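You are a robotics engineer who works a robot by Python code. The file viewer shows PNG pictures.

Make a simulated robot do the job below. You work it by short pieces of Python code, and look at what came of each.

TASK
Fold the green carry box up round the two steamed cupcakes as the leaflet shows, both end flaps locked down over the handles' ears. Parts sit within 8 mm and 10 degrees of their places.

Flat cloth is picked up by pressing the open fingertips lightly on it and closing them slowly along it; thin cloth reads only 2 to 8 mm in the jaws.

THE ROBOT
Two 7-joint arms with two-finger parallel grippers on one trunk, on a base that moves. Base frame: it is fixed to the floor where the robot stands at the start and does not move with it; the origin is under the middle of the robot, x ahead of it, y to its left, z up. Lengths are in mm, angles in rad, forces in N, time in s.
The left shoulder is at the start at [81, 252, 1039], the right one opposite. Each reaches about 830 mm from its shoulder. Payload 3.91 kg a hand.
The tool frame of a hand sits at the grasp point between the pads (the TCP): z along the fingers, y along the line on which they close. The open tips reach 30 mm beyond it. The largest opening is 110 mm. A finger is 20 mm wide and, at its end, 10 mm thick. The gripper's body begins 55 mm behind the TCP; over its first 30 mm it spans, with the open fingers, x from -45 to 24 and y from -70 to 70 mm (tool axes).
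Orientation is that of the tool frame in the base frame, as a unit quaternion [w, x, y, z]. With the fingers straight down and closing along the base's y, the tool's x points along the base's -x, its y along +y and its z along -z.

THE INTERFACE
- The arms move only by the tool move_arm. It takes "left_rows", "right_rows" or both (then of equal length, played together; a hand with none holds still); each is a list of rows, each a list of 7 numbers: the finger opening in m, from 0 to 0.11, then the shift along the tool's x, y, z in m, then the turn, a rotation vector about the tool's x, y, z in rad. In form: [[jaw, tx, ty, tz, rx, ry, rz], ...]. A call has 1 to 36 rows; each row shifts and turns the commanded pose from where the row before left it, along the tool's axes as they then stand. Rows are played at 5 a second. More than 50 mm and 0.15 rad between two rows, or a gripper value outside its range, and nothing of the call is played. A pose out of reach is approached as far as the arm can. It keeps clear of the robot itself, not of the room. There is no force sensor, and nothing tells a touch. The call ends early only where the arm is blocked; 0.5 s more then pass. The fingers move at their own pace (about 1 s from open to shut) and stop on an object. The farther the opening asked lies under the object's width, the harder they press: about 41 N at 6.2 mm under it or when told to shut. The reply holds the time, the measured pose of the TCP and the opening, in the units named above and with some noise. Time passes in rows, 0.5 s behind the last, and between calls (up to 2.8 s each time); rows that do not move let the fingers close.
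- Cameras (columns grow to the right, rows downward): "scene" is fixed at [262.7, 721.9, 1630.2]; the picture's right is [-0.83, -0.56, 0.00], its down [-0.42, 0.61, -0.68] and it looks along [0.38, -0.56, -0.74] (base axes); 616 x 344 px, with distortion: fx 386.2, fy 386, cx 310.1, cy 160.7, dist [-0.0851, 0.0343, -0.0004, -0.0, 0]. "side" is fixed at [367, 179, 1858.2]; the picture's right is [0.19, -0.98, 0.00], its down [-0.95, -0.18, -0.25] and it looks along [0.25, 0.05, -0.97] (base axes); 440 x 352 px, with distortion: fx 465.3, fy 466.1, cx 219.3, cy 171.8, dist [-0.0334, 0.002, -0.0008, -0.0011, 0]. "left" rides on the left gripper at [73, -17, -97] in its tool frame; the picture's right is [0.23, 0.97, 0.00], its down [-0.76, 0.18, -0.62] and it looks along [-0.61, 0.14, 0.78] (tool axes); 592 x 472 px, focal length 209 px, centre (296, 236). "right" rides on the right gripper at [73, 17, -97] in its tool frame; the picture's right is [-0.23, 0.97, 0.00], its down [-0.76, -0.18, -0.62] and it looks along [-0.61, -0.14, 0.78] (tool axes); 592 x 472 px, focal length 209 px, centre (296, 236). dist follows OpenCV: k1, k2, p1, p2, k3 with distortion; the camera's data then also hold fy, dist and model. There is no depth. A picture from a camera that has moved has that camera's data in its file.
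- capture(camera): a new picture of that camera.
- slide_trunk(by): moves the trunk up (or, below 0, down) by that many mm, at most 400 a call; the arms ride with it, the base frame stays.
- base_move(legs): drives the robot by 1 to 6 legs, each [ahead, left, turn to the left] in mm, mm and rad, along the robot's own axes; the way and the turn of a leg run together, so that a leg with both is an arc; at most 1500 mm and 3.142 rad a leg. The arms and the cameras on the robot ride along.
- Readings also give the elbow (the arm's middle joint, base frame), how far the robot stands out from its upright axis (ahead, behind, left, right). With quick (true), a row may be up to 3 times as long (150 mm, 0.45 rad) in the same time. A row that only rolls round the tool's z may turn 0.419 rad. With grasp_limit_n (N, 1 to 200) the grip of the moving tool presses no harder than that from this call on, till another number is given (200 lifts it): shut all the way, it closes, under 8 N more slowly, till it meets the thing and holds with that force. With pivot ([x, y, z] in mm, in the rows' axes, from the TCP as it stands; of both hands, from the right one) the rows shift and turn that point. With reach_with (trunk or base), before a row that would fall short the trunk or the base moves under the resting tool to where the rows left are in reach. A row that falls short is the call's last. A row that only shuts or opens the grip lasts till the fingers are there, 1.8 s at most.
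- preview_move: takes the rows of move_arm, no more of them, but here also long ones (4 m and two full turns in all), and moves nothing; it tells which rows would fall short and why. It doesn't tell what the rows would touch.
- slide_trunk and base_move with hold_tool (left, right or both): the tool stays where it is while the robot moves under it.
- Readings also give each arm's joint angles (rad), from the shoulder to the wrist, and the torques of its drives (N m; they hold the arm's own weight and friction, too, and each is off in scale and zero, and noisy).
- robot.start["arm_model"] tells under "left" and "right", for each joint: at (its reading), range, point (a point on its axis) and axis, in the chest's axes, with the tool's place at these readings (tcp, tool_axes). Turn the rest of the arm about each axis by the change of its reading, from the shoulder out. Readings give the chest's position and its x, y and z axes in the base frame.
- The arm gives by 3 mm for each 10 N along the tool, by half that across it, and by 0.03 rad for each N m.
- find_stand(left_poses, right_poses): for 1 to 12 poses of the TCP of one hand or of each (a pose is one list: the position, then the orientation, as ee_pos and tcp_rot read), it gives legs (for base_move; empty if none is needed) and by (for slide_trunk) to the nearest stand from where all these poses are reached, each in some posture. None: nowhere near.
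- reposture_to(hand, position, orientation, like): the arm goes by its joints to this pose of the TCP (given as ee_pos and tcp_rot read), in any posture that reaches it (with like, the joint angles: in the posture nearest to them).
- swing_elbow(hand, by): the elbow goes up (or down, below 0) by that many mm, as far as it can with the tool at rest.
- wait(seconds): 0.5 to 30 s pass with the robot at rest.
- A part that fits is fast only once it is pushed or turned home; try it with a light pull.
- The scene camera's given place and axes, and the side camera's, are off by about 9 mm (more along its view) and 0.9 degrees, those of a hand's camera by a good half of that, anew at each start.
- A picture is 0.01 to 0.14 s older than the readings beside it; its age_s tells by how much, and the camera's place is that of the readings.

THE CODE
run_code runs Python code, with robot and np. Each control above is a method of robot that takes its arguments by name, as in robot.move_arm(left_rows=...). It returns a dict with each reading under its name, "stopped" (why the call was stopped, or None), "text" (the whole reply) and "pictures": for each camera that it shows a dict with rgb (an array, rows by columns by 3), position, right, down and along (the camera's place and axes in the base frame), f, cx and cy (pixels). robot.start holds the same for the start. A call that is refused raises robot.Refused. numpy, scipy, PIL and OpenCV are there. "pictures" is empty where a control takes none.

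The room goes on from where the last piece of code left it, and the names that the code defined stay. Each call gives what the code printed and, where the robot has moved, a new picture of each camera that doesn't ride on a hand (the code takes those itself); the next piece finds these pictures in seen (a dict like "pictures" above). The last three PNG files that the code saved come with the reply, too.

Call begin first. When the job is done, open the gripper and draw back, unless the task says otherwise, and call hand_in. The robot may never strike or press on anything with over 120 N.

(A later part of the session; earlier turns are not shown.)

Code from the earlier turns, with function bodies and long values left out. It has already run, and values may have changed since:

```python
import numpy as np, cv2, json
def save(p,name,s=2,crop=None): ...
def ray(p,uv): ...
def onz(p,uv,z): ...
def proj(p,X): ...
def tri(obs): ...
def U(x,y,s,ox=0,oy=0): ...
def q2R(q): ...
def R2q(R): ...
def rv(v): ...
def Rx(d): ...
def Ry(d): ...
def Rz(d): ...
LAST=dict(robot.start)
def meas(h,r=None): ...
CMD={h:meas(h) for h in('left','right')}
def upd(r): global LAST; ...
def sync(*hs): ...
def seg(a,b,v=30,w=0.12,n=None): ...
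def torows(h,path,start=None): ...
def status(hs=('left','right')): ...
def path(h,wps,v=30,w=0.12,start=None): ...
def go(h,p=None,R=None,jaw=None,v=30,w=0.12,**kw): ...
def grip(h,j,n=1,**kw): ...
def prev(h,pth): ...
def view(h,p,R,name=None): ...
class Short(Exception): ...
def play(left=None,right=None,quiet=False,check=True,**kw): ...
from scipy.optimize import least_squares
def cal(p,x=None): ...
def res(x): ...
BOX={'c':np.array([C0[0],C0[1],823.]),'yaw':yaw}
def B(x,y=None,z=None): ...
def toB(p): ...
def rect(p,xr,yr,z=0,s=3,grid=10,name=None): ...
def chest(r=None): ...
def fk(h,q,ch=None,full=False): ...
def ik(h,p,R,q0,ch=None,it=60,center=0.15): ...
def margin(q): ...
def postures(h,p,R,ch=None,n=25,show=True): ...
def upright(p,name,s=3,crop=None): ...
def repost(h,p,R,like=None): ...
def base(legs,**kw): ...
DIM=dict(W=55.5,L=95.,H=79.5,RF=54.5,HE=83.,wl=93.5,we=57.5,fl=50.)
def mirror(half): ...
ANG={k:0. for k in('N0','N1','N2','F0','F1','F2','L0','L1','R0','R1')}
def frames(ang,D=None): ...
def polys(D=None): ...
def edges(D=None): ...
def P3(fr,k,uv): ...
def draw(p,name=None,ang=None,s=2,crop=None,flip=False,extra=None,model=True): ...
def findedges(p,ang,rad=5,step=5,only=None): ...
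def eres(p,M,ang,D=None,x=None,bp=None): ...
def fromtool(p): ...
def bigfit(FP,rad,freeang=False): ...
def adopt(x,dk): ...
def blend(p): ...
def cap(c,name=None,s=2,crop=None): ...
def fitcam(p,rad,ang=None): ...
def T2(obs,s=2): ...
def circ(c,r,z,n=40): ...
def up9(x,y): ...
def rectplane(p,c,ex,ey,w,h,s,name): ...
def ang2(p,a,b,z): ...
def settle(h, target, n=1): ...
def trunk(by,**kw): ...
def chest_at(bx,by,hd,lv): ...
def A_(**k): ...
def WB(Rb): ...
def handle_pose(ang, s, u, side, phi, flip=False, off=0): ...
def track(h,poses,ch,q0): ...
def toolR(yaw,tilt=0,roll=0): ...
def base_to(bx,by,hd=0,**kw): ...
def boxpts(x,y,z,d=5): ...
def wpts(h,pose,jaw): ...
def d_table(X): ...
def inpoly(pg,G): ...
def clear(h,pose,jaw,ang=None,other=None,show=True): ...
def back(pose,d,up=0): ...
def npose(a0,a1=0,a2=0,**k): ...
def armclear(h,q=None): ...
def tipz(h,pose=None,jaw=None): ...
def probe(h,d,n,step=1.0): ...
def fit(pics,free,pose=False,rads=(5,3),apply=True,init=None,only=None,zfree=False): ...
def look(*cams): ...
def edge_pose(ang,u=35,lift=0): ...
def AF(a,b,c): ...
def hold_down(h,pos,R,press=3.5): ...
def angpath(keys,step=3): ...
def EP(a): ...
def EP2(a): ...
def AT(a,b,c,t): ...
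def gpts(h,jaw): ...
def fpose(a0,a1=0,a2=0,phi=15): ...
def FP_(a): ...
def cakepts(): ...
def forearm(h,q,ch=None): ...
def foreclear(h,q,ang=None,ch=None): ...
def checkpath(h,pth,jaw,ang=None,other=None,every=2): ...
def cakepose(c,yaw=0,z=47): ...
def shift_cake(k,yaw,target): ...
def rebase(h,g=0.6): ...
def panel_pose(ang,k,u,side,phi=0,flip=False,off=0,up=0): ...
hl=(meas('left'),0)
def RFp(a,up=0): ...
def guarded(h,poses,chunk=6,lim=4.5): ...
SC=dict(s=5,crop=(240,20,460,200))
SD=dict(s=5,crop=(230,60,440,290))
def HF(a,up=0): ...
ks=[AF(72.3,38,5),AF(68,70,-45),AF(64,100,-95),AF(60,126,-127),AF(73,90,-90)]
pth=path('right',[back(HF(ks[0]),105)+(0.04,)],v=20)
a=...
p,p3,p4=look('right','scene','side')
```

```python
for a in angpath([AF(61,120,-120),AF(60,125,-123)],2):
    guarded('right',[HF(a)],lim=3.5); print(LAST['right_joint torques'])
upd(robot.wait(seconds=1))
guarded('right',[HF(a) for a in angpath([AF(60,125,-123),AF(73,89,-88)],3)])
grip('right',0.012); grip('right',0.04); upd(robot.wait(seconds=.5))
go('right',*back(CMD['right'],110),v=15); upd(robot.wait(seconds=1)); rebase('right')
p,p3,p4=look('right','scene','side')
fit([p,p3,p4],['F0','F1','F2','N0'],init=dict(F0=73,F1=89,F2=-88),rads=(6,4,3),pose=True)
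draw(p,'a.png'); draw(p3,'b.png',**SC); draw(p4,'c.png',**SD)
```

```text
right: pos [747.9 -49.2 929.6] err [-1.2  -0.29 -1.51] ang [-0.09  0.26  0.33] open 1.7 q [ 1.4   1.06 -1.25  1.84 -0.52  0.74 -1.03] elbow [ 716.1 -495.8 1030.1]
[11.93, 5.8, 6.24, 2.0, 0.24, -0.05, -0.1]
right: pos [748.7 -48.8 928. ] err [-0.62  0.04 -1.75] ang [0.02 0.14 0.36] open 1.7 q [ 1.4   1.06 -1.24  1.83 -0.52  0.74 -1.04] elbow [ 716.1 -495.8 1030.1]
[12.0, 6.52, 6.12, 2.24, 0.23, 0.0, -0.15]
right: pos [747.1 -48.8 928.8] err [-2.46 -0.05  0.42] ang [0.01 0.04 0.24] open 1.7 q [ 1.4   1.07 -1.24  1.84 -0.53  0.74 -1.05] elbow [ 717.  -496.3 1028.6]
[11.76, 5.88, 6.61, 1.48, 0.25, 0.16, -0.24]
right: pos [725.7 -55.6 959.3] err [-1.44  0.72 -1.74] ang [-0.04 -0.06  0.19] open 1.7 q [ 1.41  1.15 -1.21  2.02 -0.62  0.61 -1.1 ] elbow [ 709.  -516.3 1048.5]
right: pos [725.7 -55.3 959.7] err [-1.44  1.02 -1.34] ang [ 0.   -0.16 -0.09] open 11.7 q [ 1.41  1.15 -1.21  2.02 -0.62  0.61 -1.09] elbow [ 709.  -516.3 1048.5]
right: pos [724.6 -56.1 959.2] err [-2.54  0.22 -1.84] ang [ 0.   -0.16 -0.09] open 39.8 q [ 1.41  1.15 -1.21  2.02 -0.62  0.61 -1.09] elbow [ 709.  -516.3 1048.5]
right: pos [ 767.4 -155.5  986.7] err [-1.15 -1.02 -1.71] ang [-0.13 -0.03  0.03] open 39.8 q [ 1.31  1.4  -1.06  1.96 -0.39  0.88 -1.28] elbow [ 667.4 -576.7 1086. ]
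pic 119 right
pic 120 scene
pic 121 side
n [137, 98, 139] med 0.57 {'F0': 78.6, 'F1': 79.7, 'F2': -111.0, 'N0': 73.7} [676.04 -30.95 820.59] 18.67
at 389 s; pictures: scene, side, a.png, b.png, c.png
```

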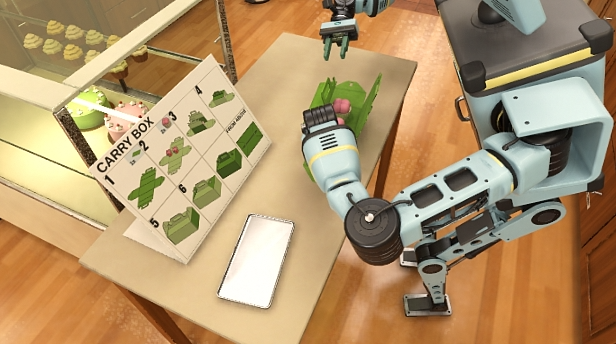

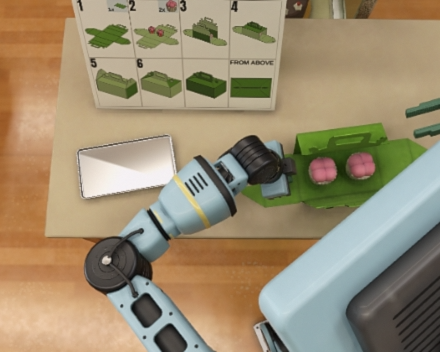

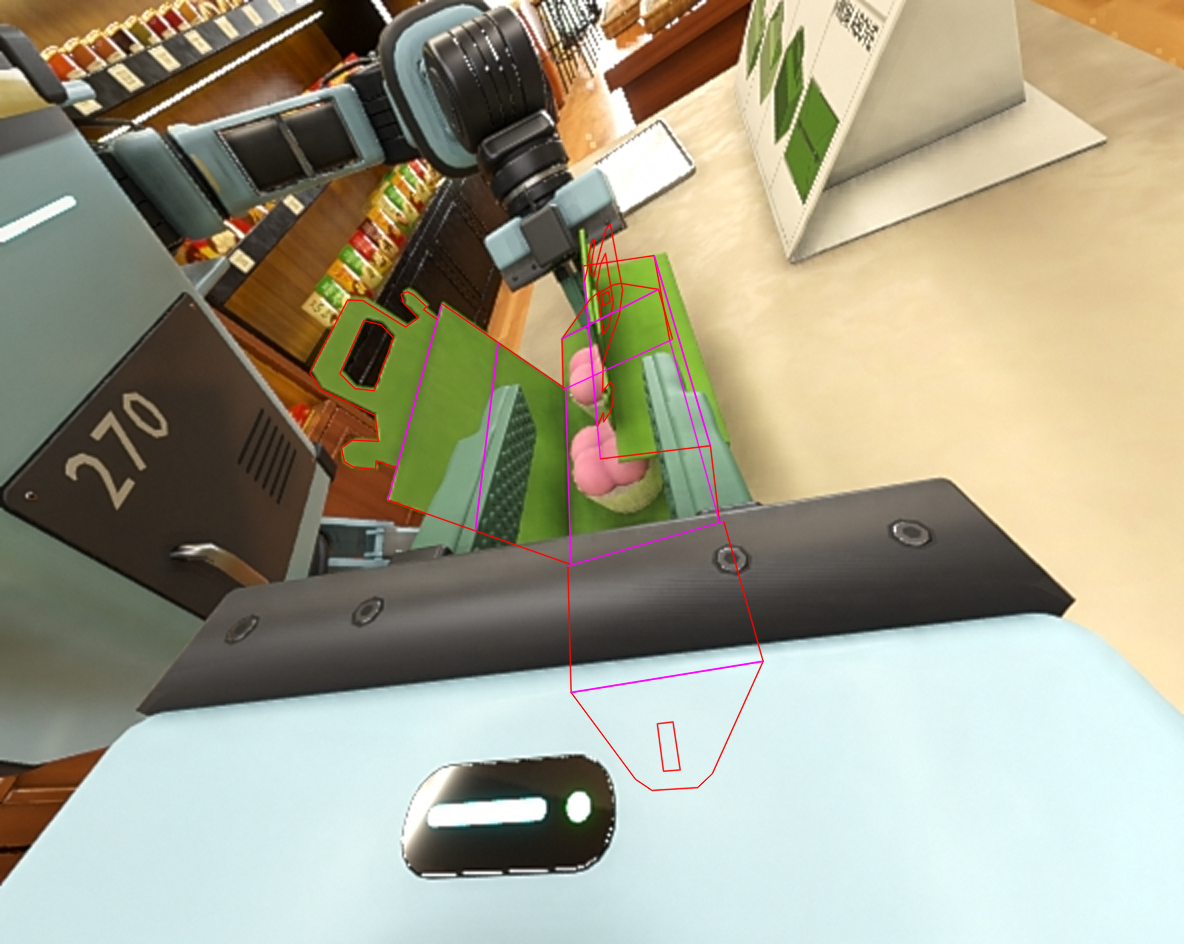

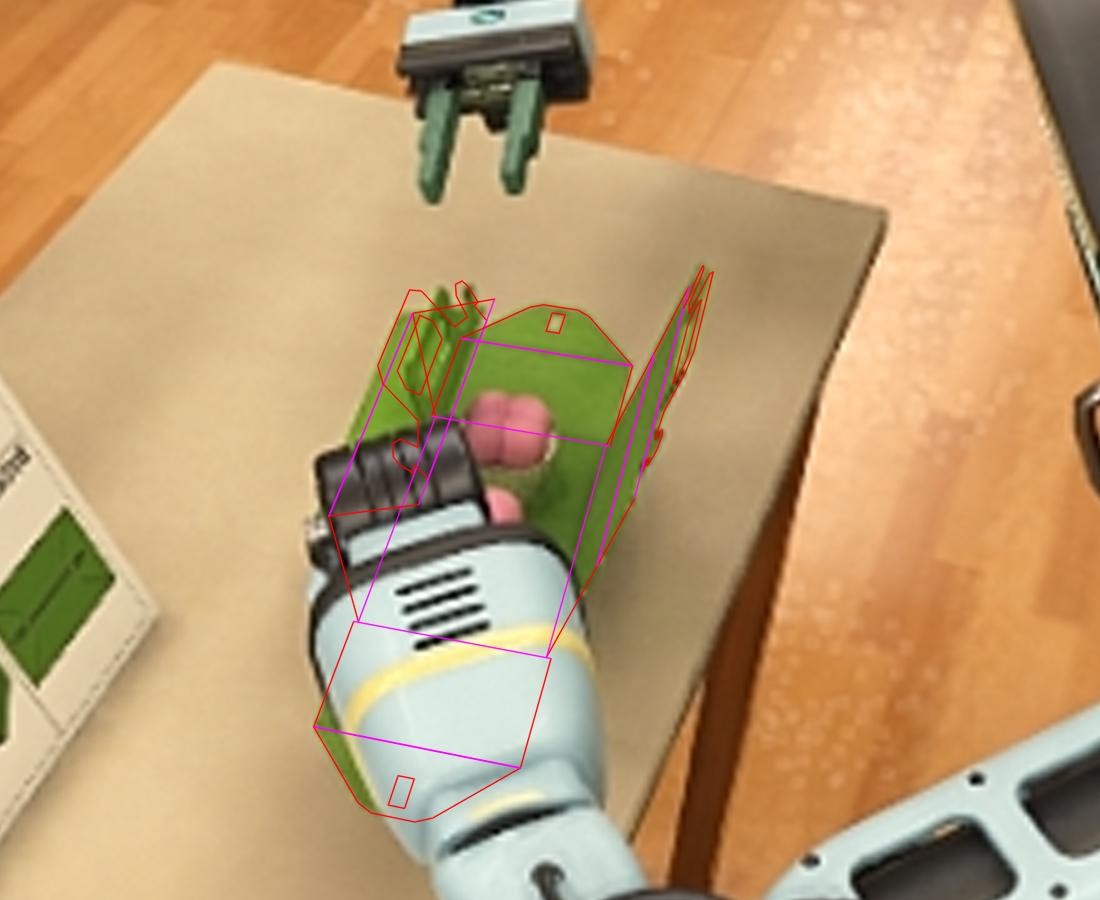

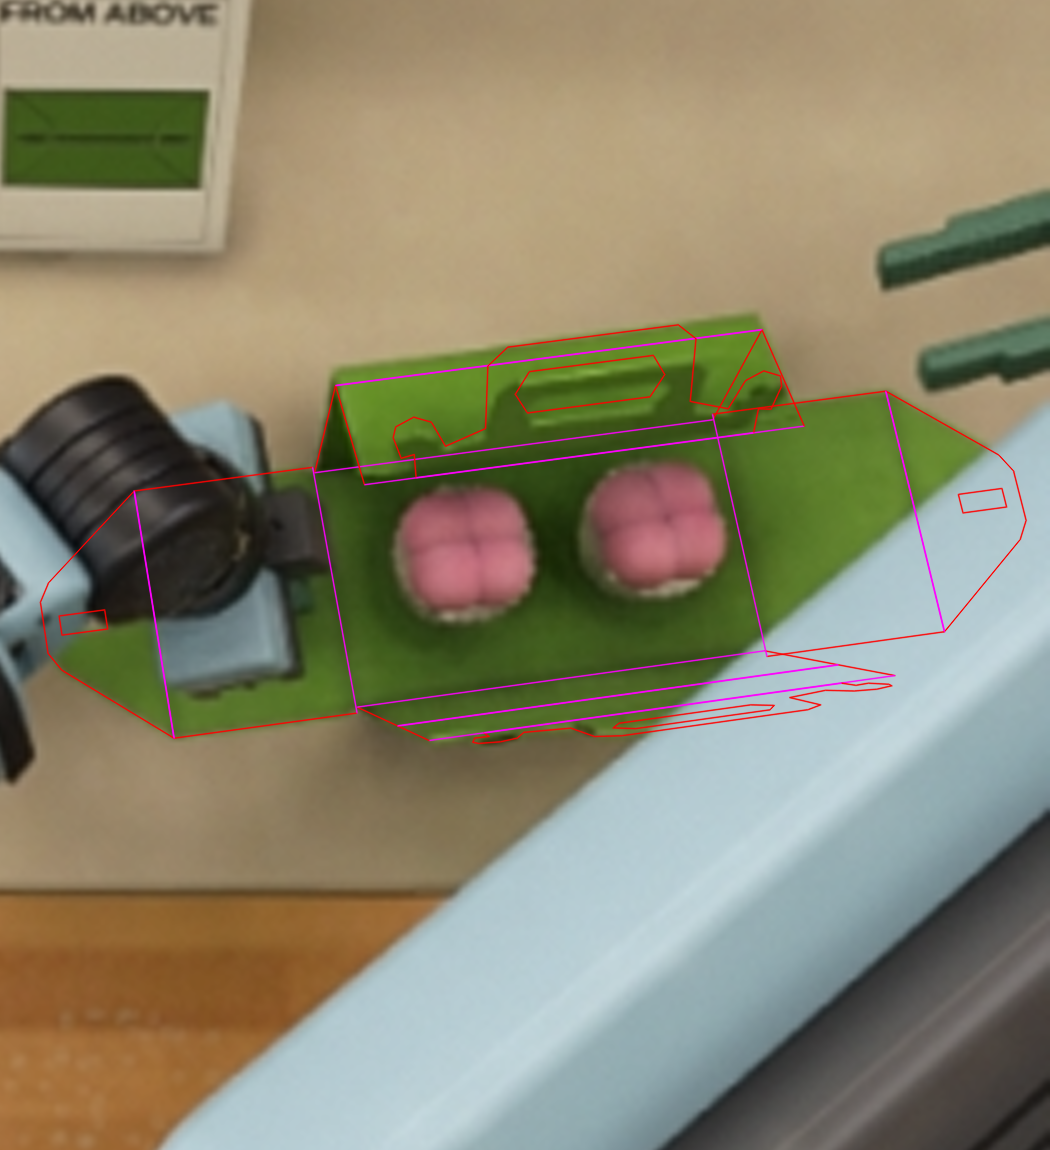

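```python
def fitpts(obs,free,init=None,pose=False):
    ang=dict(ANG); ang.update(init or {}); a0=np.array([ang[k] for k in free]); bp0=np.r_[BOX['c'],BOX['yaw']]
    def f(x):
        a=dict(ang); a.update(zip(free,x[4:])); fr=frames(a); bp=bp0+x[:4]; out=[]
        for p,k,uv,px in obs:
            X=bp[:3]+P3(fr,k,np.array(uv,float))@Rz(bp[3]).T; out+=list(proj(cal(p),X)[0]-px)
        return np.r_[out,x[:4]*(np.array([.05,.05,100,.1]) if pose else 100),(x[4:]-a0)/40]
    s=least_squares(f,np.r_[np.zeros(4),a0]); ang.update(zip(free,s.x[4:])); ANG.update(ang)
    if pose: BOX['c']=BOX['c']+s.x[:3]; BOX['yaw']+=s.x[3]
    print({k:round(float(ang[k]),1) for k in free},BOX['c'],round(BOX['yaw'],2),'res',s.fun[:2*len(obs)])
wl=DIM['wl']; S5=lambda x,y:U(x,y,5,230,60); C5=lambda x,y:U(x,y,5,240,20); H2=lambda x,y:U(x,y,2)
fitpts([(p,'F1',(0,wl),H2(666,253)),(p,'F1',(0,-wl),H2(730,441)),(p,'F1',(54.5,-wl),H2(618,461)),(p,'F2',(56.5,35.5),H2(582,231)),
 (p4,'F1',(0,wl),S5(333,369)),(p4,'F1',(0,-wl),S5(757,314)),(p4,'F2',(56.5,35.5),S5(525,388)),(p4,'F2',(56.5,-35.5),S5(693,366))],['F0','F1','F2'],init=dict(F0=73,F1=88,F2=-86))
draw(p,'a.png',s=4,crop=(200,80,420,280)); draw(p3,'b.png',**SC); draw(p4,'c.png',**SD)
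```

```text
{'F0': 72.2, 'F1': 92.9, 'F2': -89.6} [676.04 -30.95 820.59] 18.67 res [-0.24 -0.57 -0.65  0.3   0.64  0.79 -1.25  0.08 -0.47 -0.28 -0.34 -0.38 -1.32 -0.92 -0.5  -1.05]
at 389 s; pictures: a.png, b.png, c.png
```

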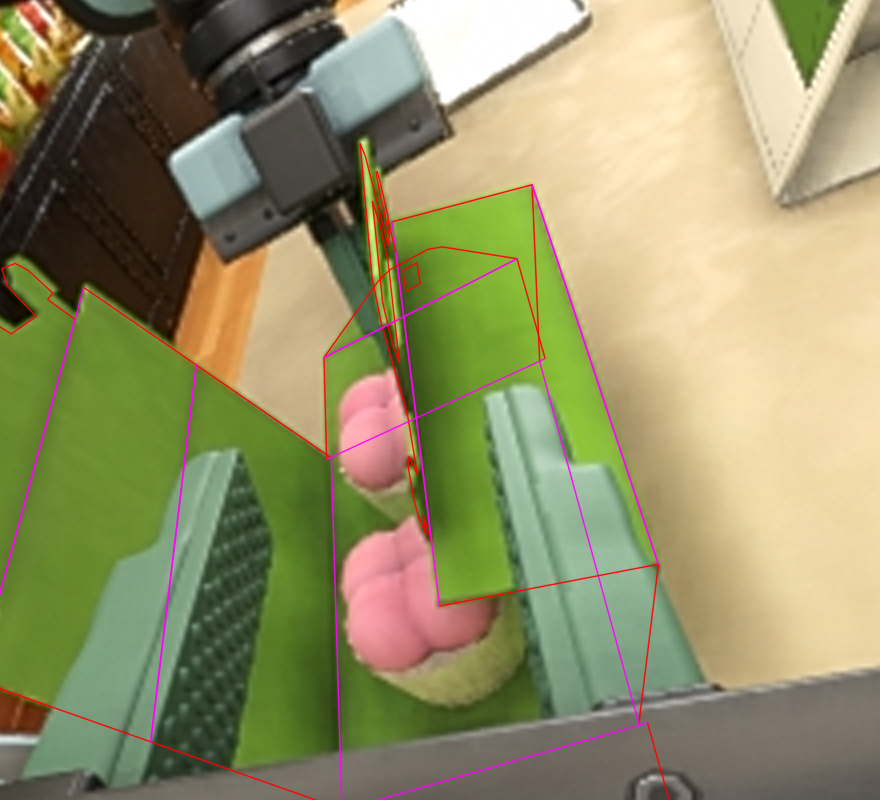

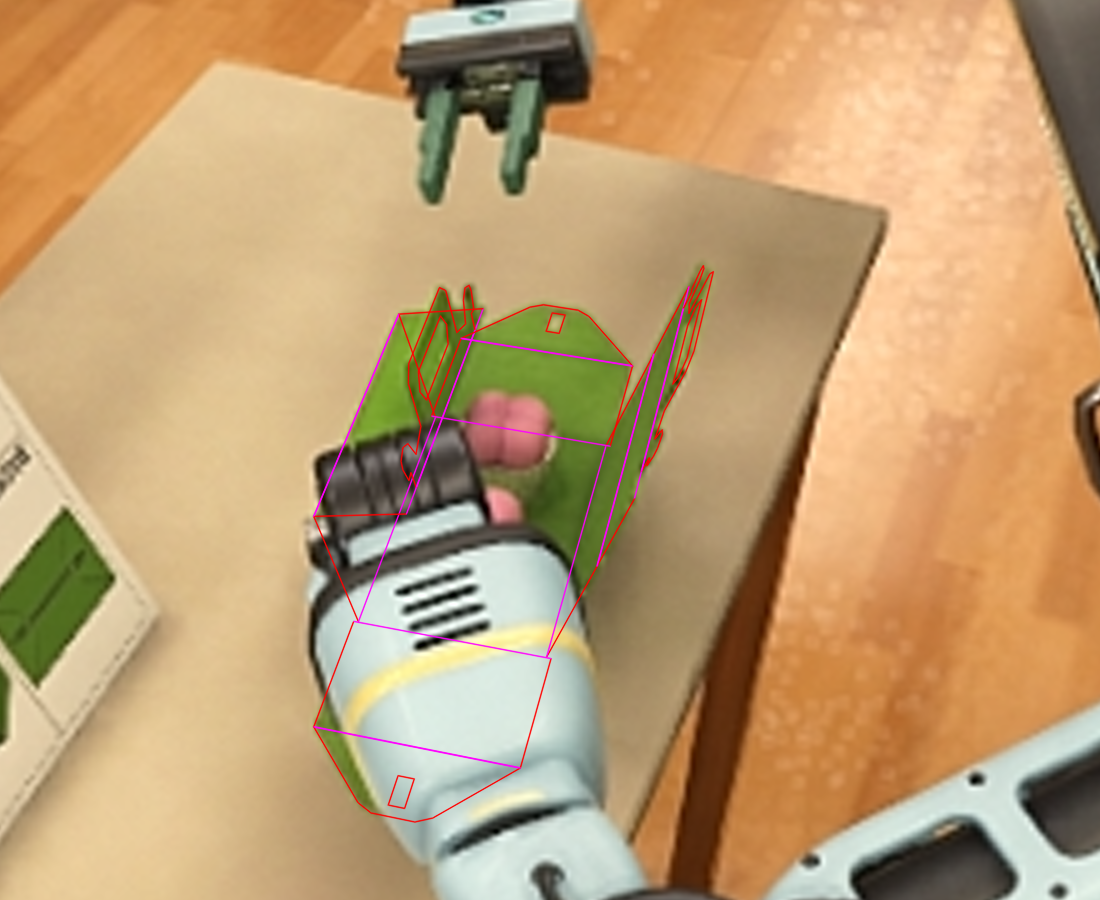

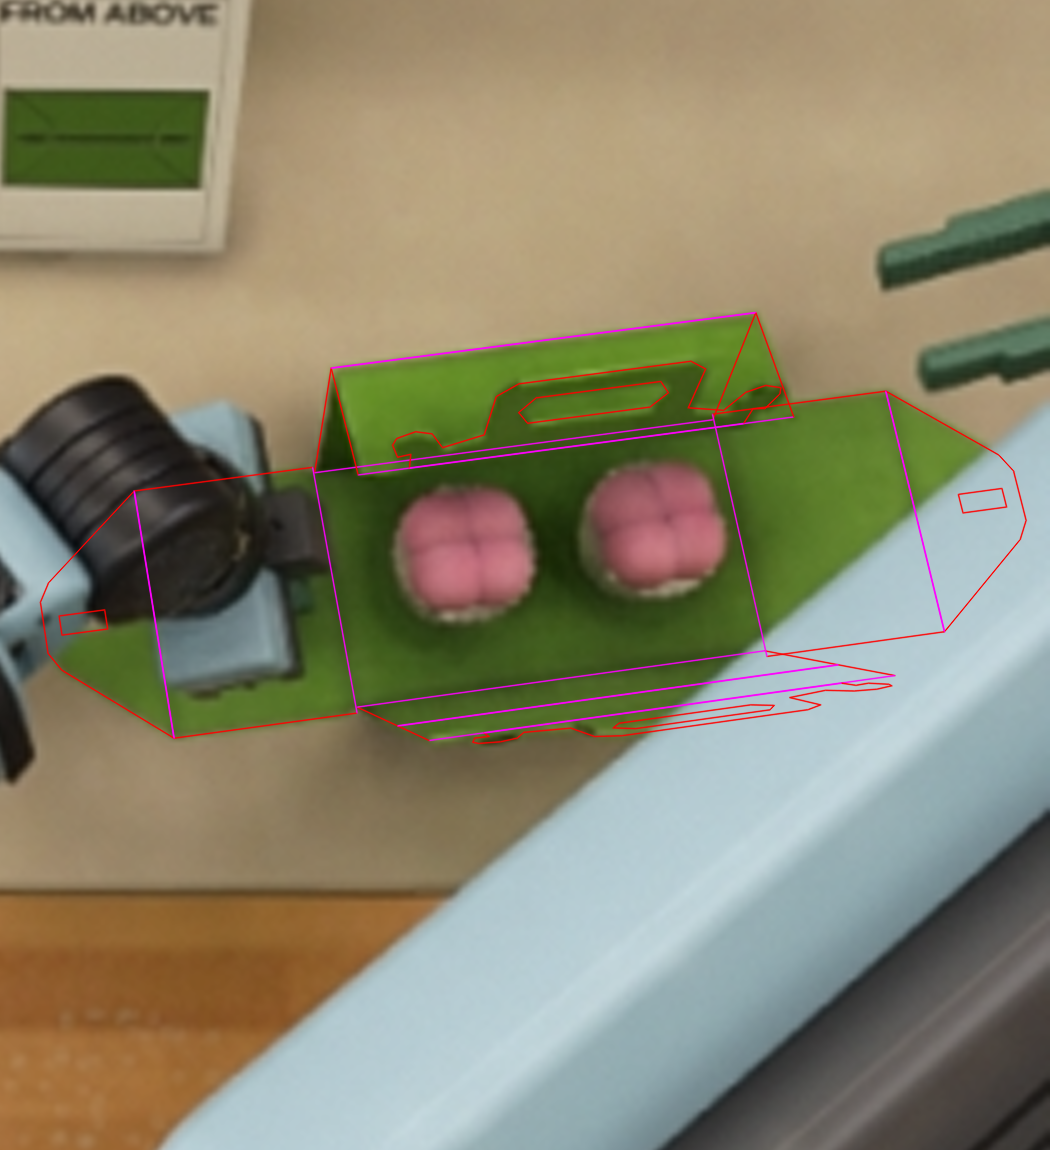

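```python
def AN(a,b,c): return A_(N0=a,N1=b,N2=c)
def RN(a,up=0): return panel_pose(a,'N1',33,-92,12,up=up)
def HN(a,up=0):
    P,R=handle_pose(a,'N',48,-40,15); return P+[0,0,up],R
k1=[AN(73.6,0,0),AN(70,70,0),AN(73,37,0)]
k2=[AN(73,37,0),AN(68,70,-45),AN(64,100,-95),AN(60,124,-122),AN(73,91,-88)]
for a in k1: clear('right',RN(a),0.002,a,hl)
for a in k2: clear('right',HN(a),0.002,a,hl)
for st in[(-560,0,0,95),(-540,0,0,95),(-580,0,0,95)]:
    ch=chest_at(*st); seq=[back(RN(k1[0]),70)]+[RN(a) for a in k1]+[back(HN(k2[0]),100)]+[HN(a) for a in k2]
    m,w,Q=track('right',seq,ch,[1.4,1.1,-1.2,2,-.6,.6,-1.2]); print(st,m,w,Q[[0,2,4,8]],min(foreclear('right',q,ch=ch)[2] for q in Q))
```

```text
{'tabF': 92, 'tabB': 74, 'leaf': 317, 'cake': 68, 'F:N0': 17, 'F:N1': 1, 'F:N2': 15, 'hand': 182}
{'tabF': 80, 'tabB': 41, 'leaf': 295, 'cake': 47, 'F:N0': 17, 'F:N1': 1, 'F:N2': 15, 'hand': 174}
{'tabF': 91, 'tabB': 72, 'leaf': 306, 'cake': 57, 'F:N0': 17, 'F:N1': 1, 'F:N2': 15, 'hand': 176}
{'tabF': 155, 'tabB': 141, 'leaf': 286, 'cake': 95, 'B:N1': 22, 'F:N2': 1, 'B:N2': 21, 'hand': 137}
{'tabF': 143, 'tabB': 131, 'leaf': 276, 'cake': 87, 'B:N1': 22, 'F:N2': 1, 'B:N2': 21, 'hand': 132}
{'tabF': 114, 'tabB': 99, 'leaf': 272, 'cake': 71, 'B:N1': 20, 'F:N2': 1, 'B:N2': 21, 'hand': 127}
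{'tabF': 89, 'tabB': 71, 'leaf': 269, 'cake': 54, 'B:N0': 11, 'B:N1': 11, 'F:N2': 1, 'B:N2': 21, 'hand': 125}
{'tabF': 121, 'tabB': 107, 'leaf': 262, 'cake': 71, 'B:N1': 21, 'F:N2': 1, 'B:N2': 21, 'hand': 127}
(-560, 0, 0, 95) 0.6426623661787454 4.584684183490847e-13 [[ 1.25  1.05 -1.03  1.87 -0.63  0.79 -1.74]
 [ 1.5   0.77 -1.33  1.53 -0.43  0.97 -0.8 ]
 [ 1.65  0.89 -1.22  1.62 -0.56  1.01 -0.99]
 [ 1.37  0.76 -1.18  1.83 -0.98  0.53 -1.63]] 72.28441203622972
(-540, 0, 0, 95) 0.5672726513352848 4.694014653486902e-13 [[ 1.21  1.1  -1.02  1.94 -0.62  0.76 -1.75]
 [ 1.48  0.81 -1.34  1.62 -0.44  0.93 -0.8 ]
 [ 1.64  0.94 -1.22  1.71 -0.57  0.97 -0.97]
 [ 1.36  0.8  -1.2   1.91 -1.01  0.49 -1.59]] 72.41153866393907
(-580, 0, 0, 95) 0.7212951712629212 3.594661400764737e-13 [[ 1.28  1.   -1.03  1.79 -0.63  0.83 -1.74]
 [ 1.52  0.72 -1.33  1.43 -0.43  1.02 -0.8 ]
 [ 1.67  0.84 -1.22  1.53 -0.56  1.06 -1.  ]
 [ 1.38  0.73 -1.17  1.75 -0.95  0.58 -1.66]] 72.22911398607121
at 389 s; pictures: none, as the robot has not moved
```

```python
go('left',B(0,150,90),v=15)
play(left=path('left',[(B(0,330,180),toolR(-90,25))],v=30),right=path('right',[(B(90,-230,220),None)],v=30))
r=base_to(-560,0,0); print(toB(meas('left')[0]),toB(meas('right')[0]))
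pth=path('left',[(B(0,170,110),toolR(-90,25))],v=25); checkpath('left',pth,0); play(left=pth)
hold_down('left',B(0,130,33),toolR(-90,25),press=4); hl=(meas('left'),0)
pth=path('right',[back(RN(k1[0]),80,40)+(0.035,),back(RN(k1[0]),70)],v=25); checkpath('right',pth,0.04); play(right=pth); rebase('right')
p,p3,p4=look('right','scene','side')
fit([p,p3,p4],['N0'],rads=(3,2),pose=True,only=['N0','N1','N2','L0','L1','R0','R1','F0'])
draw(p,'a.png'); draw(p4,'b.png',**SD)
```

```text
left: pos [627.1 111.3 910.9] err [-0.92  0.14  0.31] ang [-0.22 -0.07 -0.04] open 1.0 q [ 1.77  0.56 -1.38  1.88  1.57 -1.29 -0.52] elbow [ 359.7  375.3 1057.9]
left: pos [569.8 281.5 998.6] err [-0.59 -0.19 -1.99] ang [-0.39 -0.19 -0.05] open 1.0 q [ 1.86  0.94 -1.22  1.82  1.86 -1.52 -0.89] elbow [ 246.9  428.3 1103. ]
right: pos [ 834.5 -219.3 1042.1] err [-0.44  0.73  1.51] ang [ 0.1  -0.18  0.06] open 39.8 q [ 1.45  1.44 -1.04  1.7  -0.33  1.2  -1.24] elbow [ 665.6 -581.6 1107.8]
[147.2, -212.1, 0.331] [556.0, 292.0, 579.0, 640.0]
left: pos [531.1 152.4 997.6] err [0. 0. 0.] ang [0. 0. 0.] open 1.0 q [ 1.86  0.94 -1.22  1.82  1.86 -1.52 -0.88] elbow [ 246.2  360.6 1103.8]
right: pos [ 694.4 -389.9 1042.7] err [0. 0. 0.] ang [0. 0. 0.] open 39.8 q [ 1.45  1.44 -1.04  1.7  -0.33  1.2  -1.24] elbow [ 457.3 -711.7 1104.7]
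[-78.62 220.1  177.01] [ -97.53 -345.94  222.11]
left min {'tabF': 80, 'tabB': 148, 'leaf': 173, 'cake': 86}
left: pos [623.5 130.1 930.4] err [ 1.88 -0.01 -0.19] ang [-0.12  0.09  0.24] open 1.0 q [ 1.78  0.7  -1.28  1.55  1.68 -1.38 -0.79] elbow [ 311.9  318.7 1069. ]
left: pos [635.6  93.4 852.7] err [0.41 1.32 3.08] ang [-0.1  -0.37  0.08] open 1.0 q [ 1.68  0.61 -1.34  1.49  1.58 -1.24 -0.79] elbow [ 327.9  295.7 1039.6]
tip 821.2961814539187 dtq [-3.69  0.38 -2.03 -0.01 -0.05 -0.37  0.14]
right min {'tabF': 101, 'tabB': 88, 'leaf': 358, 'cake': 105}
right: pos [ 639.4 -213.9  942.3] err [-1.05 -1.54 -1.62] ang [-0.04  0.31 -0.02] open 34.6 q [ 1.28  1.07 -1.07  1.87 -0.59  0.78 -1.77] elbow [ 514.2 -644.8 1018. ]
pic 122 right
pic 123 scene
pic 124 side
n [123, 106, 177] med 0.46 {'N0': 73.6} [675.88 -31.39 820.59] 18.77
at 402 s; pictures: scene, side, a.png, b.png
```

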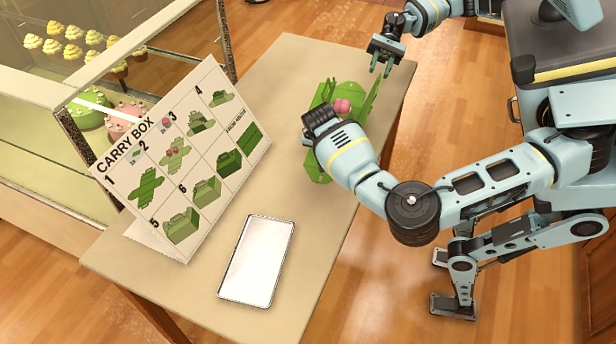

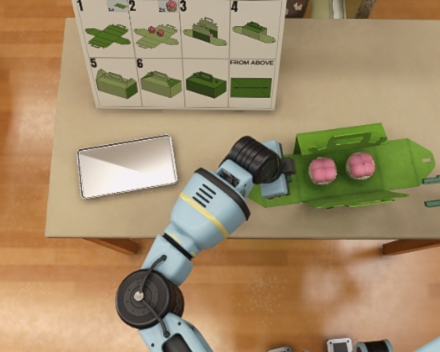

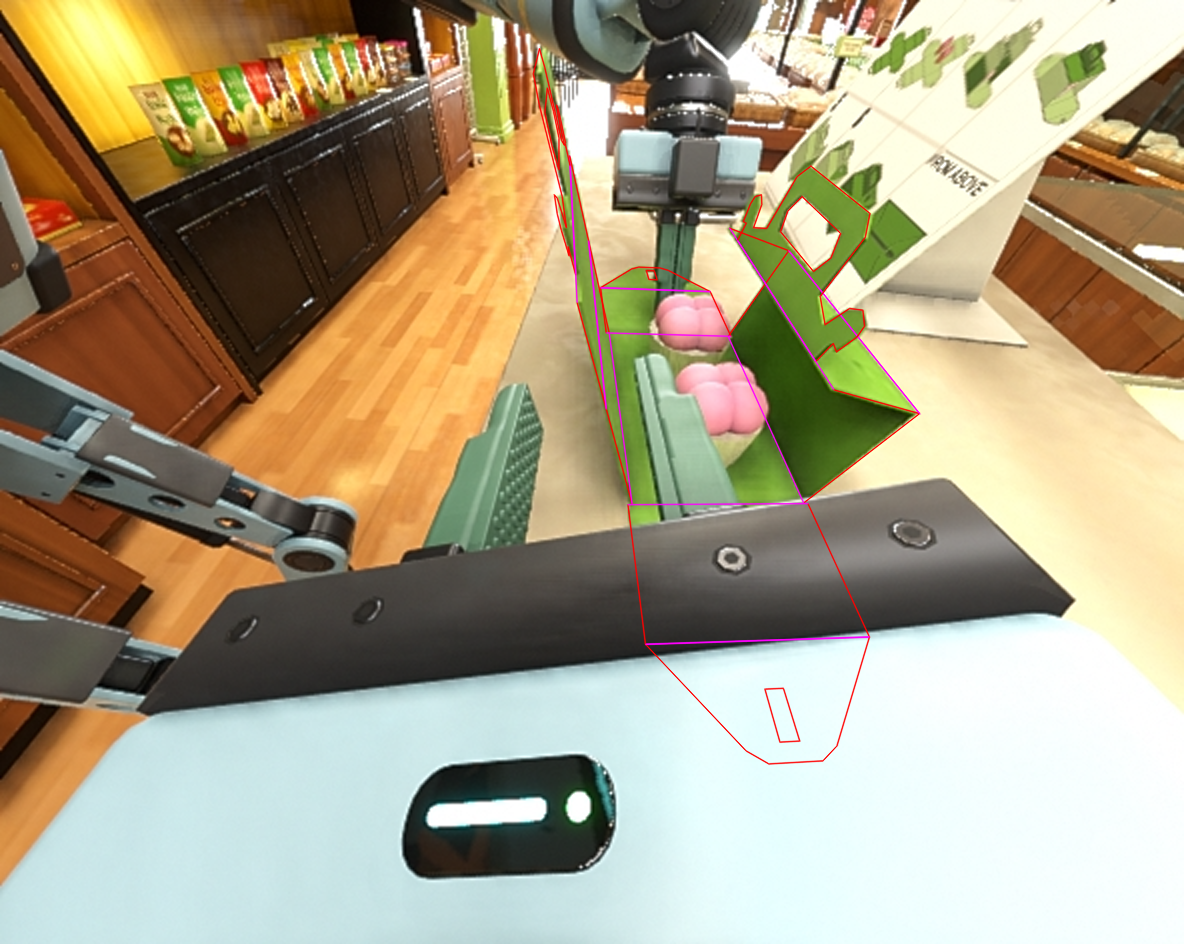

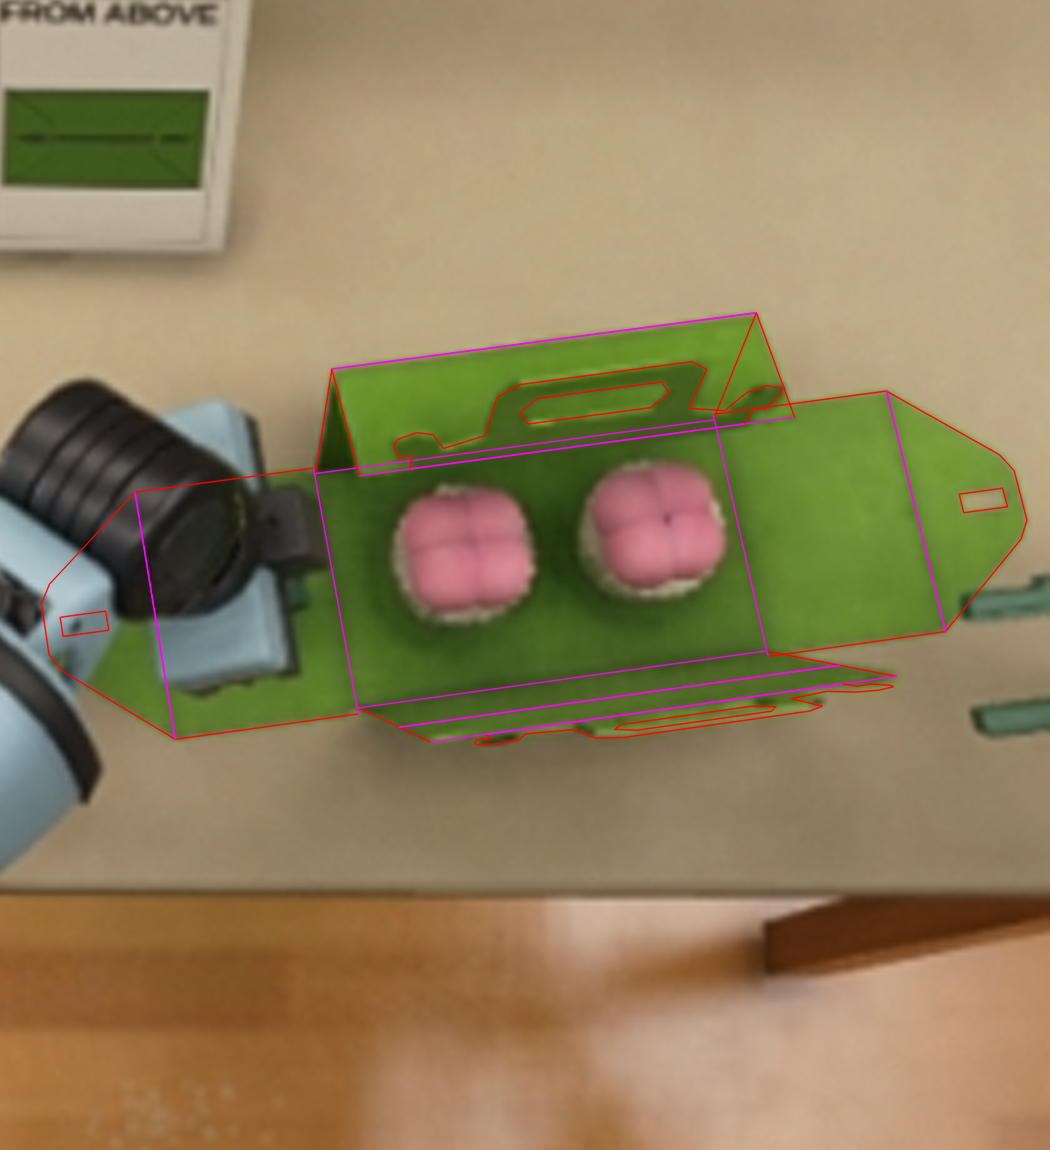

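```python
go('right',*RN(k1[0]),v=10)
grip('right',0.012); grip('right',0.0,n=2,grasp_limit_n=15)
assert LAST['right_opening']<4
guarded('right',[RN(a,.5) for a in angpath(k1[:2],3)]); print(foreclear('right',LAST['right_joint angles']))
p4=cap('side'); draw(p4,'a.png',k1[1],**SD)
guarded('right',[RN(a,.5) for a in angpath(k1[1:],3)])
grip('right',0.012); grip('right',0.035); upd(robot.wait(seconds=.5))
go('right',*back(CMD['right'],75),v=15); rebase('right')
ANG.update(N0=73.6,N1=36,N2=0)
pth=path('right',[back(HN(ANG),105)+(0.04,)],v=20); checkpath('right',pth,0.04); play(right=pth); rebase('right'); upd(robot.wait(seconds=.5))
p,p3,p4=look('right','scene','side')
draw(p,'b.png'); draw(p4,'c.png',**SD)
```

```text
right: pos [ 621.9 -147.1  929.9] err [-0.56 -0.39 -0.06] ang [-0.09  0.26 -0.08] open 34.6 q [ 1.34  0.92 -1.18  1.87 -0.71  0.64 -1.68] elbow [ 536.7 -603.3  999. ]
right: pos [ 621.6 -146.9  930.4] err [-0.86 -0.19  0.44] ang [-0.04  0.21 -0.  ] open 11.9 q [ 1.34  0.92 -1.18  1.87 -0.71  0.64 -1.68] elbow [ 536.7 -603.3  999. ]
right: pos [ 622.  -145.9  930.8] err [-0.46  0.81  0.84] ang [-0.08  0.03  0.07] open 1.3 q [ 1.34  0.92 -1.17  1.87 -0.71  0.64 -1.68] elbow [ 536.7 -603.3  999. ]
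right: pos [ 650.3 -137.2  918.3] err [-0.34 -0.06 -0.13] ang [ 0.12 -0.16 -0.1 ] open 1.4 q [ 1.55  0.79 -1.4   1.53 -0.37  0.96 -0.84] elbow [ 576.1 -554.2 1014.9]
(89.67472806803283, 413.9113566459198, np.float64(76.31340567942246))
pic 125 side
right: pos [ 641.6 -140.4  929. ] err [ 0.41 -0.05 -0.57] ang [-0.16  0.28 -0.16] open 1.4 q [ 1.49  0.85 -1.3   1.69 -0.54  0.82 -1.18] elbow [ 560.3 -577.7 1012.6]
right: pos [ 642.1 -140.8  928.5] err [ 0.91 -0.45 -1.07] ang [ 0.04  0.17 -0.09] open 12.3 q [ 1.49  0.85 -1.29  1.69 -0.54  0.82 -1.18] elbow [ 562.1 -575.6 1010.5]
right: pos [ 640.7 -140.5  929.9] err [-0.49 -0.15  0.33] ang [ 0.04  0.17 -0.09] open 35.3 q [ 1.49  0.85 -1.29  1.69 -0.54  0.82 -1.18] elbow [ 562.8 -578.9 1012.8]
right: pos [ 670.9 -208.6  944.7] err [ 1.05 -0.51  0.48] ang [ 0.04  0.17 -0.09] open 35.3 q [ 1.49  0.98 -1.25  1.64 -0.46  0.99 -1.24] elbow [ 546.8 -615.5 1031. ]
right min {'tabF': 115, 'tabB': 104, 'leaf': 331, 'cake': 95}
right: pos [ 688.3 -176.2 1020.8] err [-0.07  0.31  0.33] ang [-0.43  0.12  0.15] open 40.3 q [ 1.7   0.91 -1.28  1.61 -0.52  1.02 -1.02] elbow [ 575.4 -588.8 1064.9]
pic 126 right
pic 127 scene
pic 128 side
at 421 s; pictures: scene, side, a.png, b.png, c.png
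```

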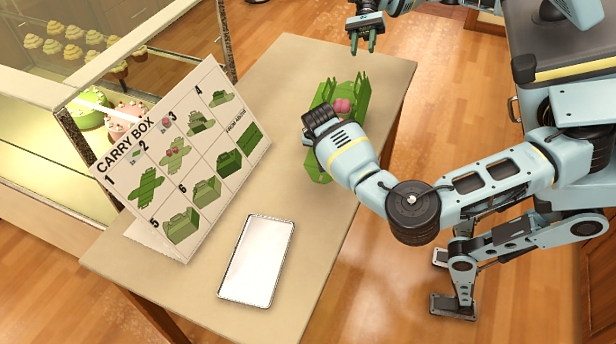

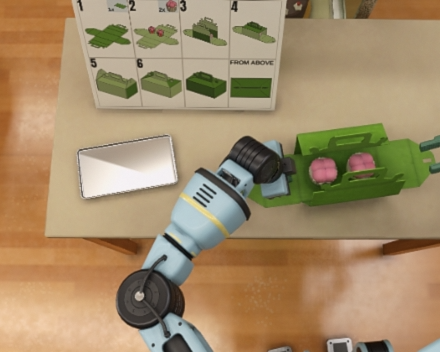

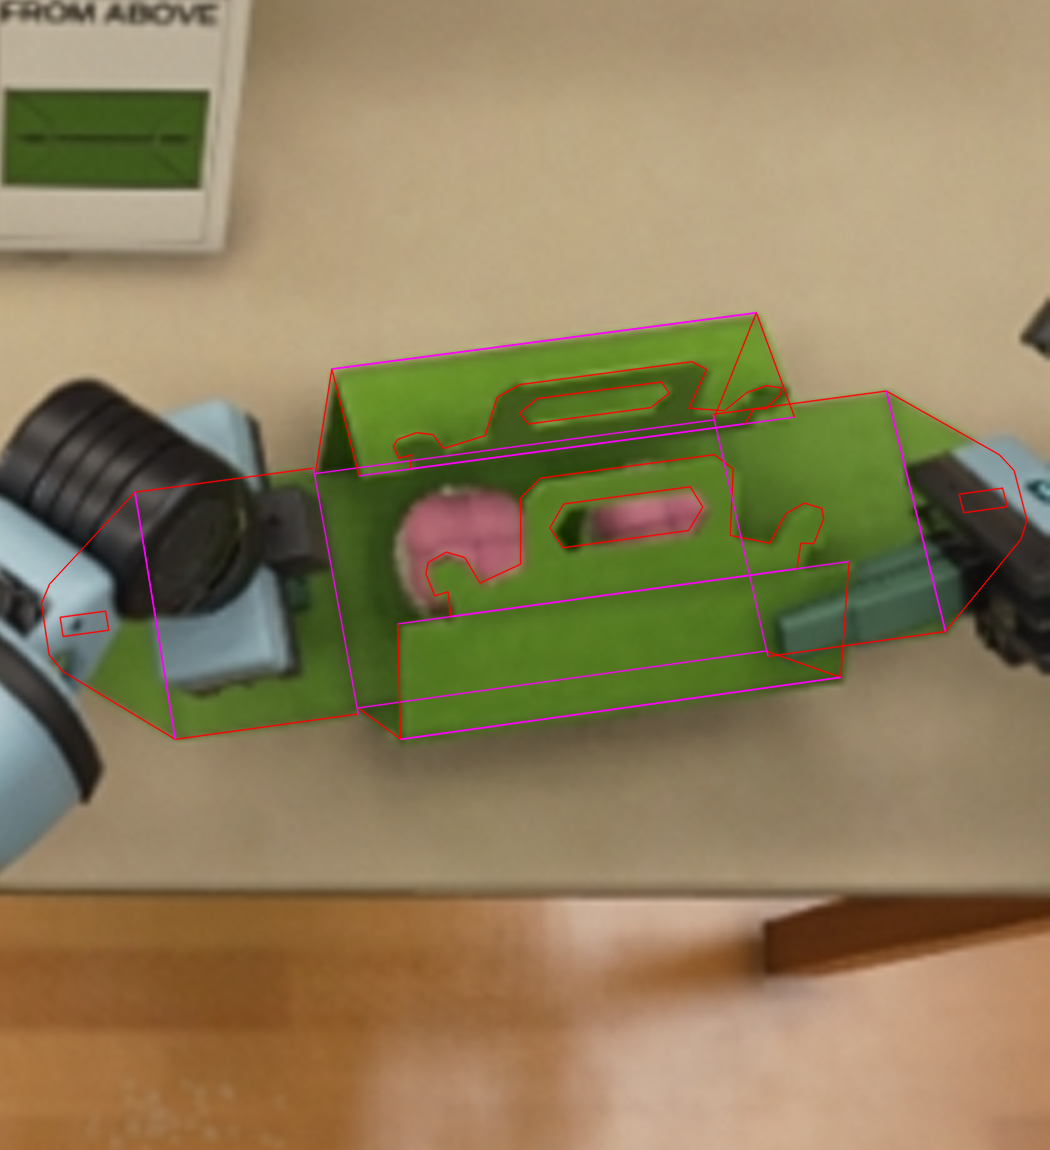

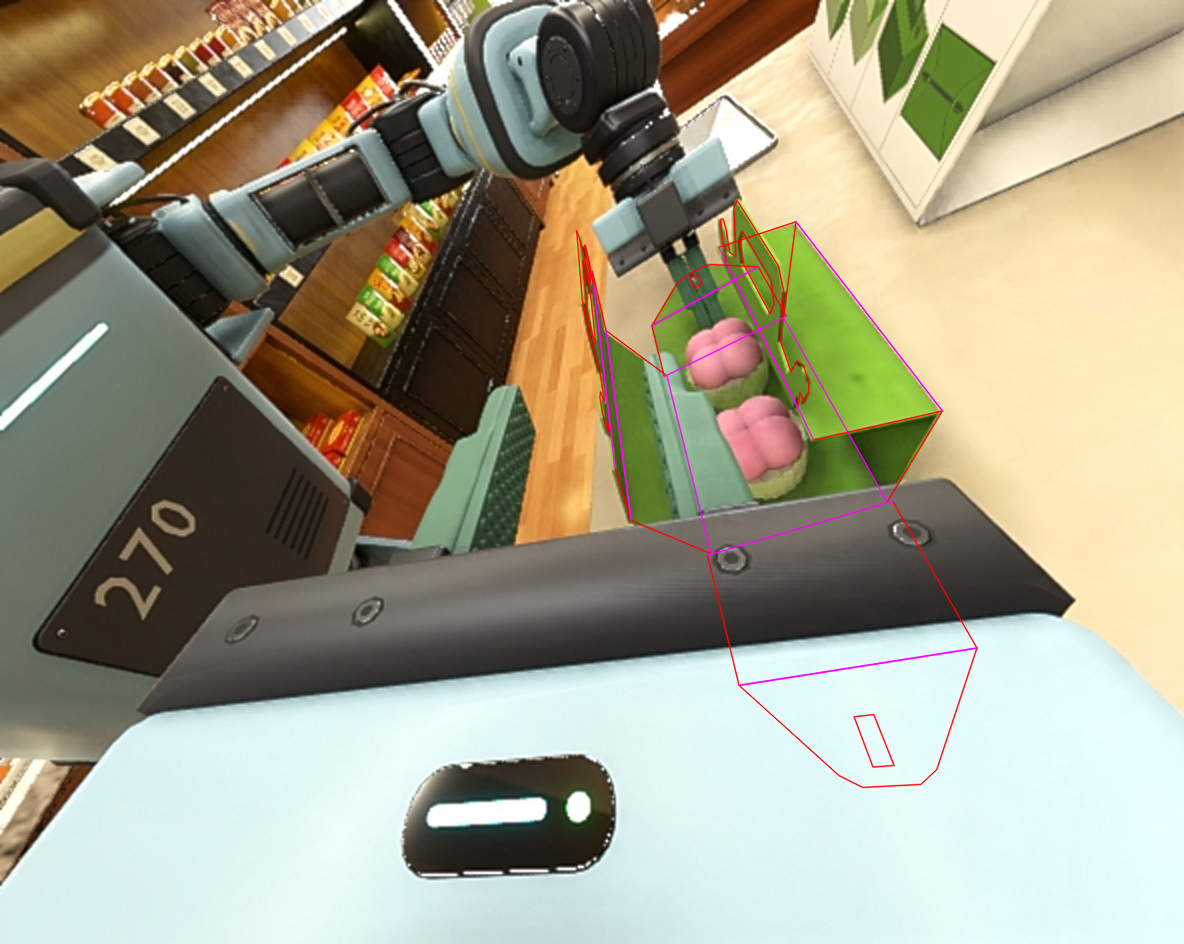

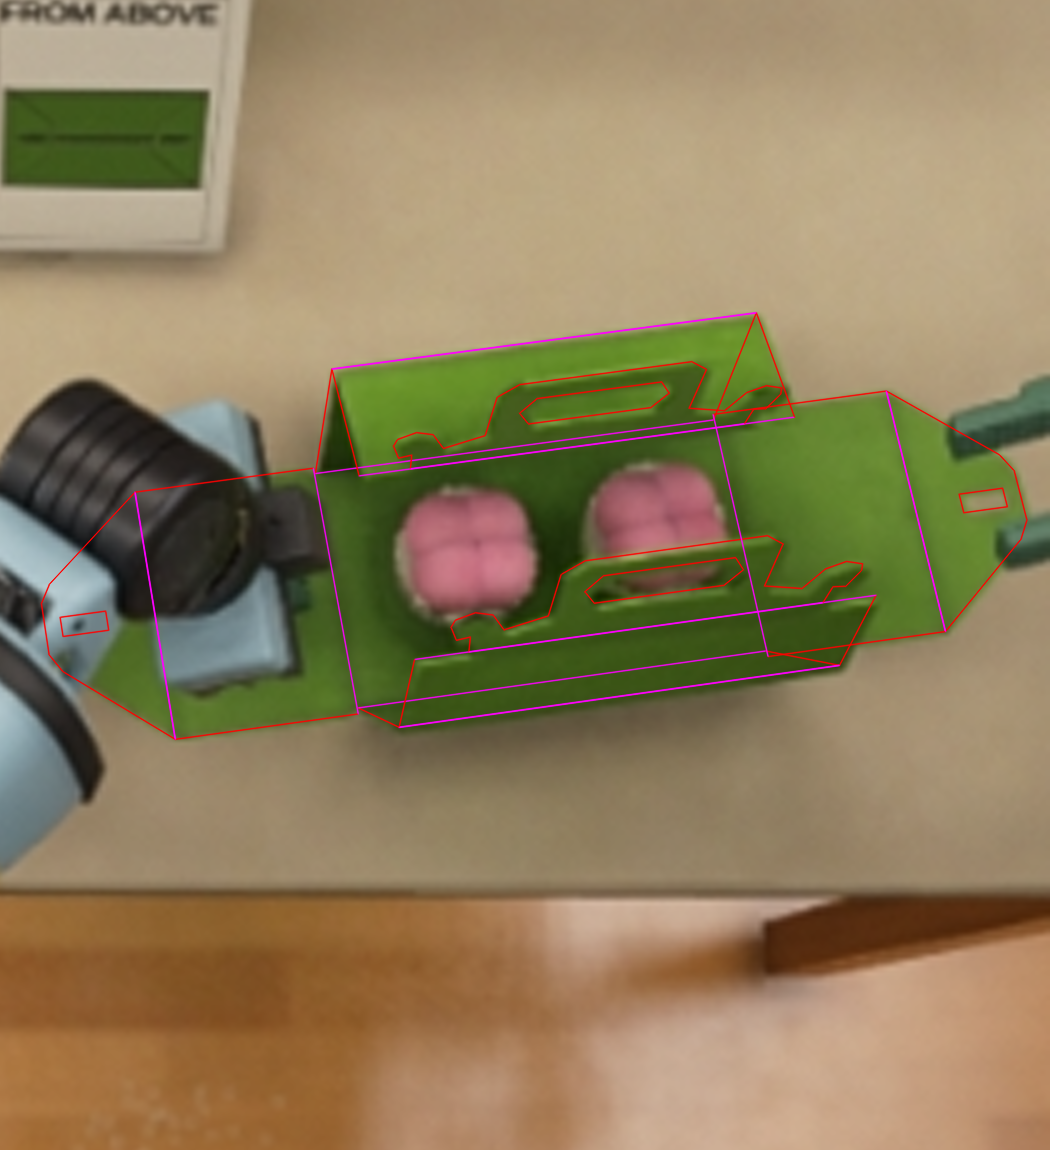

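```python
fit([p,p3,p4],[],rads=(2,),pose=True,only=['N0','L0','L1','R0','R1','F0'])
k2=[AN(73.6,36,0),AN(68,70,-45),AN(64,100,-95),AN(60,124,-122),AN(73,91,-88)]
go('right',*HN(k2[0]),v=12)
grip('right',0.012); grip('right',0.0,n=2,grasp_limit_n=20)
assert LAST['right_opening']<4
guarded('right',[HN(a) for a in angpath(k2[:2],3)])
p,p3,p4=look('right','scene','side'); a=k2[1]
draw(p,'a.png',a); draw(p3,'b.png',a,**SC)
```

```text
n [54, 53, 100] med 0.28 {} [675.55 -32.72 820.59] 18.66
right: pos [646.  -85.3 994.2] err [-0.68 -0.61 -0.67] ang [-0.28  0.19  0.16] open 40.3 q [ 1.7   0.74 -1.36  1.67 -0.61  0.78 -0.95] elbow [ 594.2 -535.5 1050.9]
right: pos [645.9 -85.6 993.9] err [-0.78 -0.91 -0.97] ang [-0.14 -0.06 -0.06] open 13.5 q [ 1.7   0.74 -1.36  1.67 -0.61  0.78 -0.95] elbow [ 596.1 -534.5 1047.5]
right: pos [646.2 -85.2 993.7] err [-0.48 -0.51 -1.17] ang [-0.17 -0.09  0.13] open 1.7 q [ 1.7   0.74 -1.36  1.67 -0.61  0.78 -0.96] elbow [ 596.1 -534.5 1047.5]
right: pos [646.7 -86.4 981.5] err [-1.07 -2.08  1.4 ] ang [-0.26  0.13 -0.02] open 1.7 q [ 1.64  0.75 -1.31  1.72 -0.73  0.7  -1.16] elbow [ 589.1 -543.3 1033.3]
pic 129 right
pic 130 scene
pic 131 side
at 430 s; pictures: scene, side, a.png, b.png
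```

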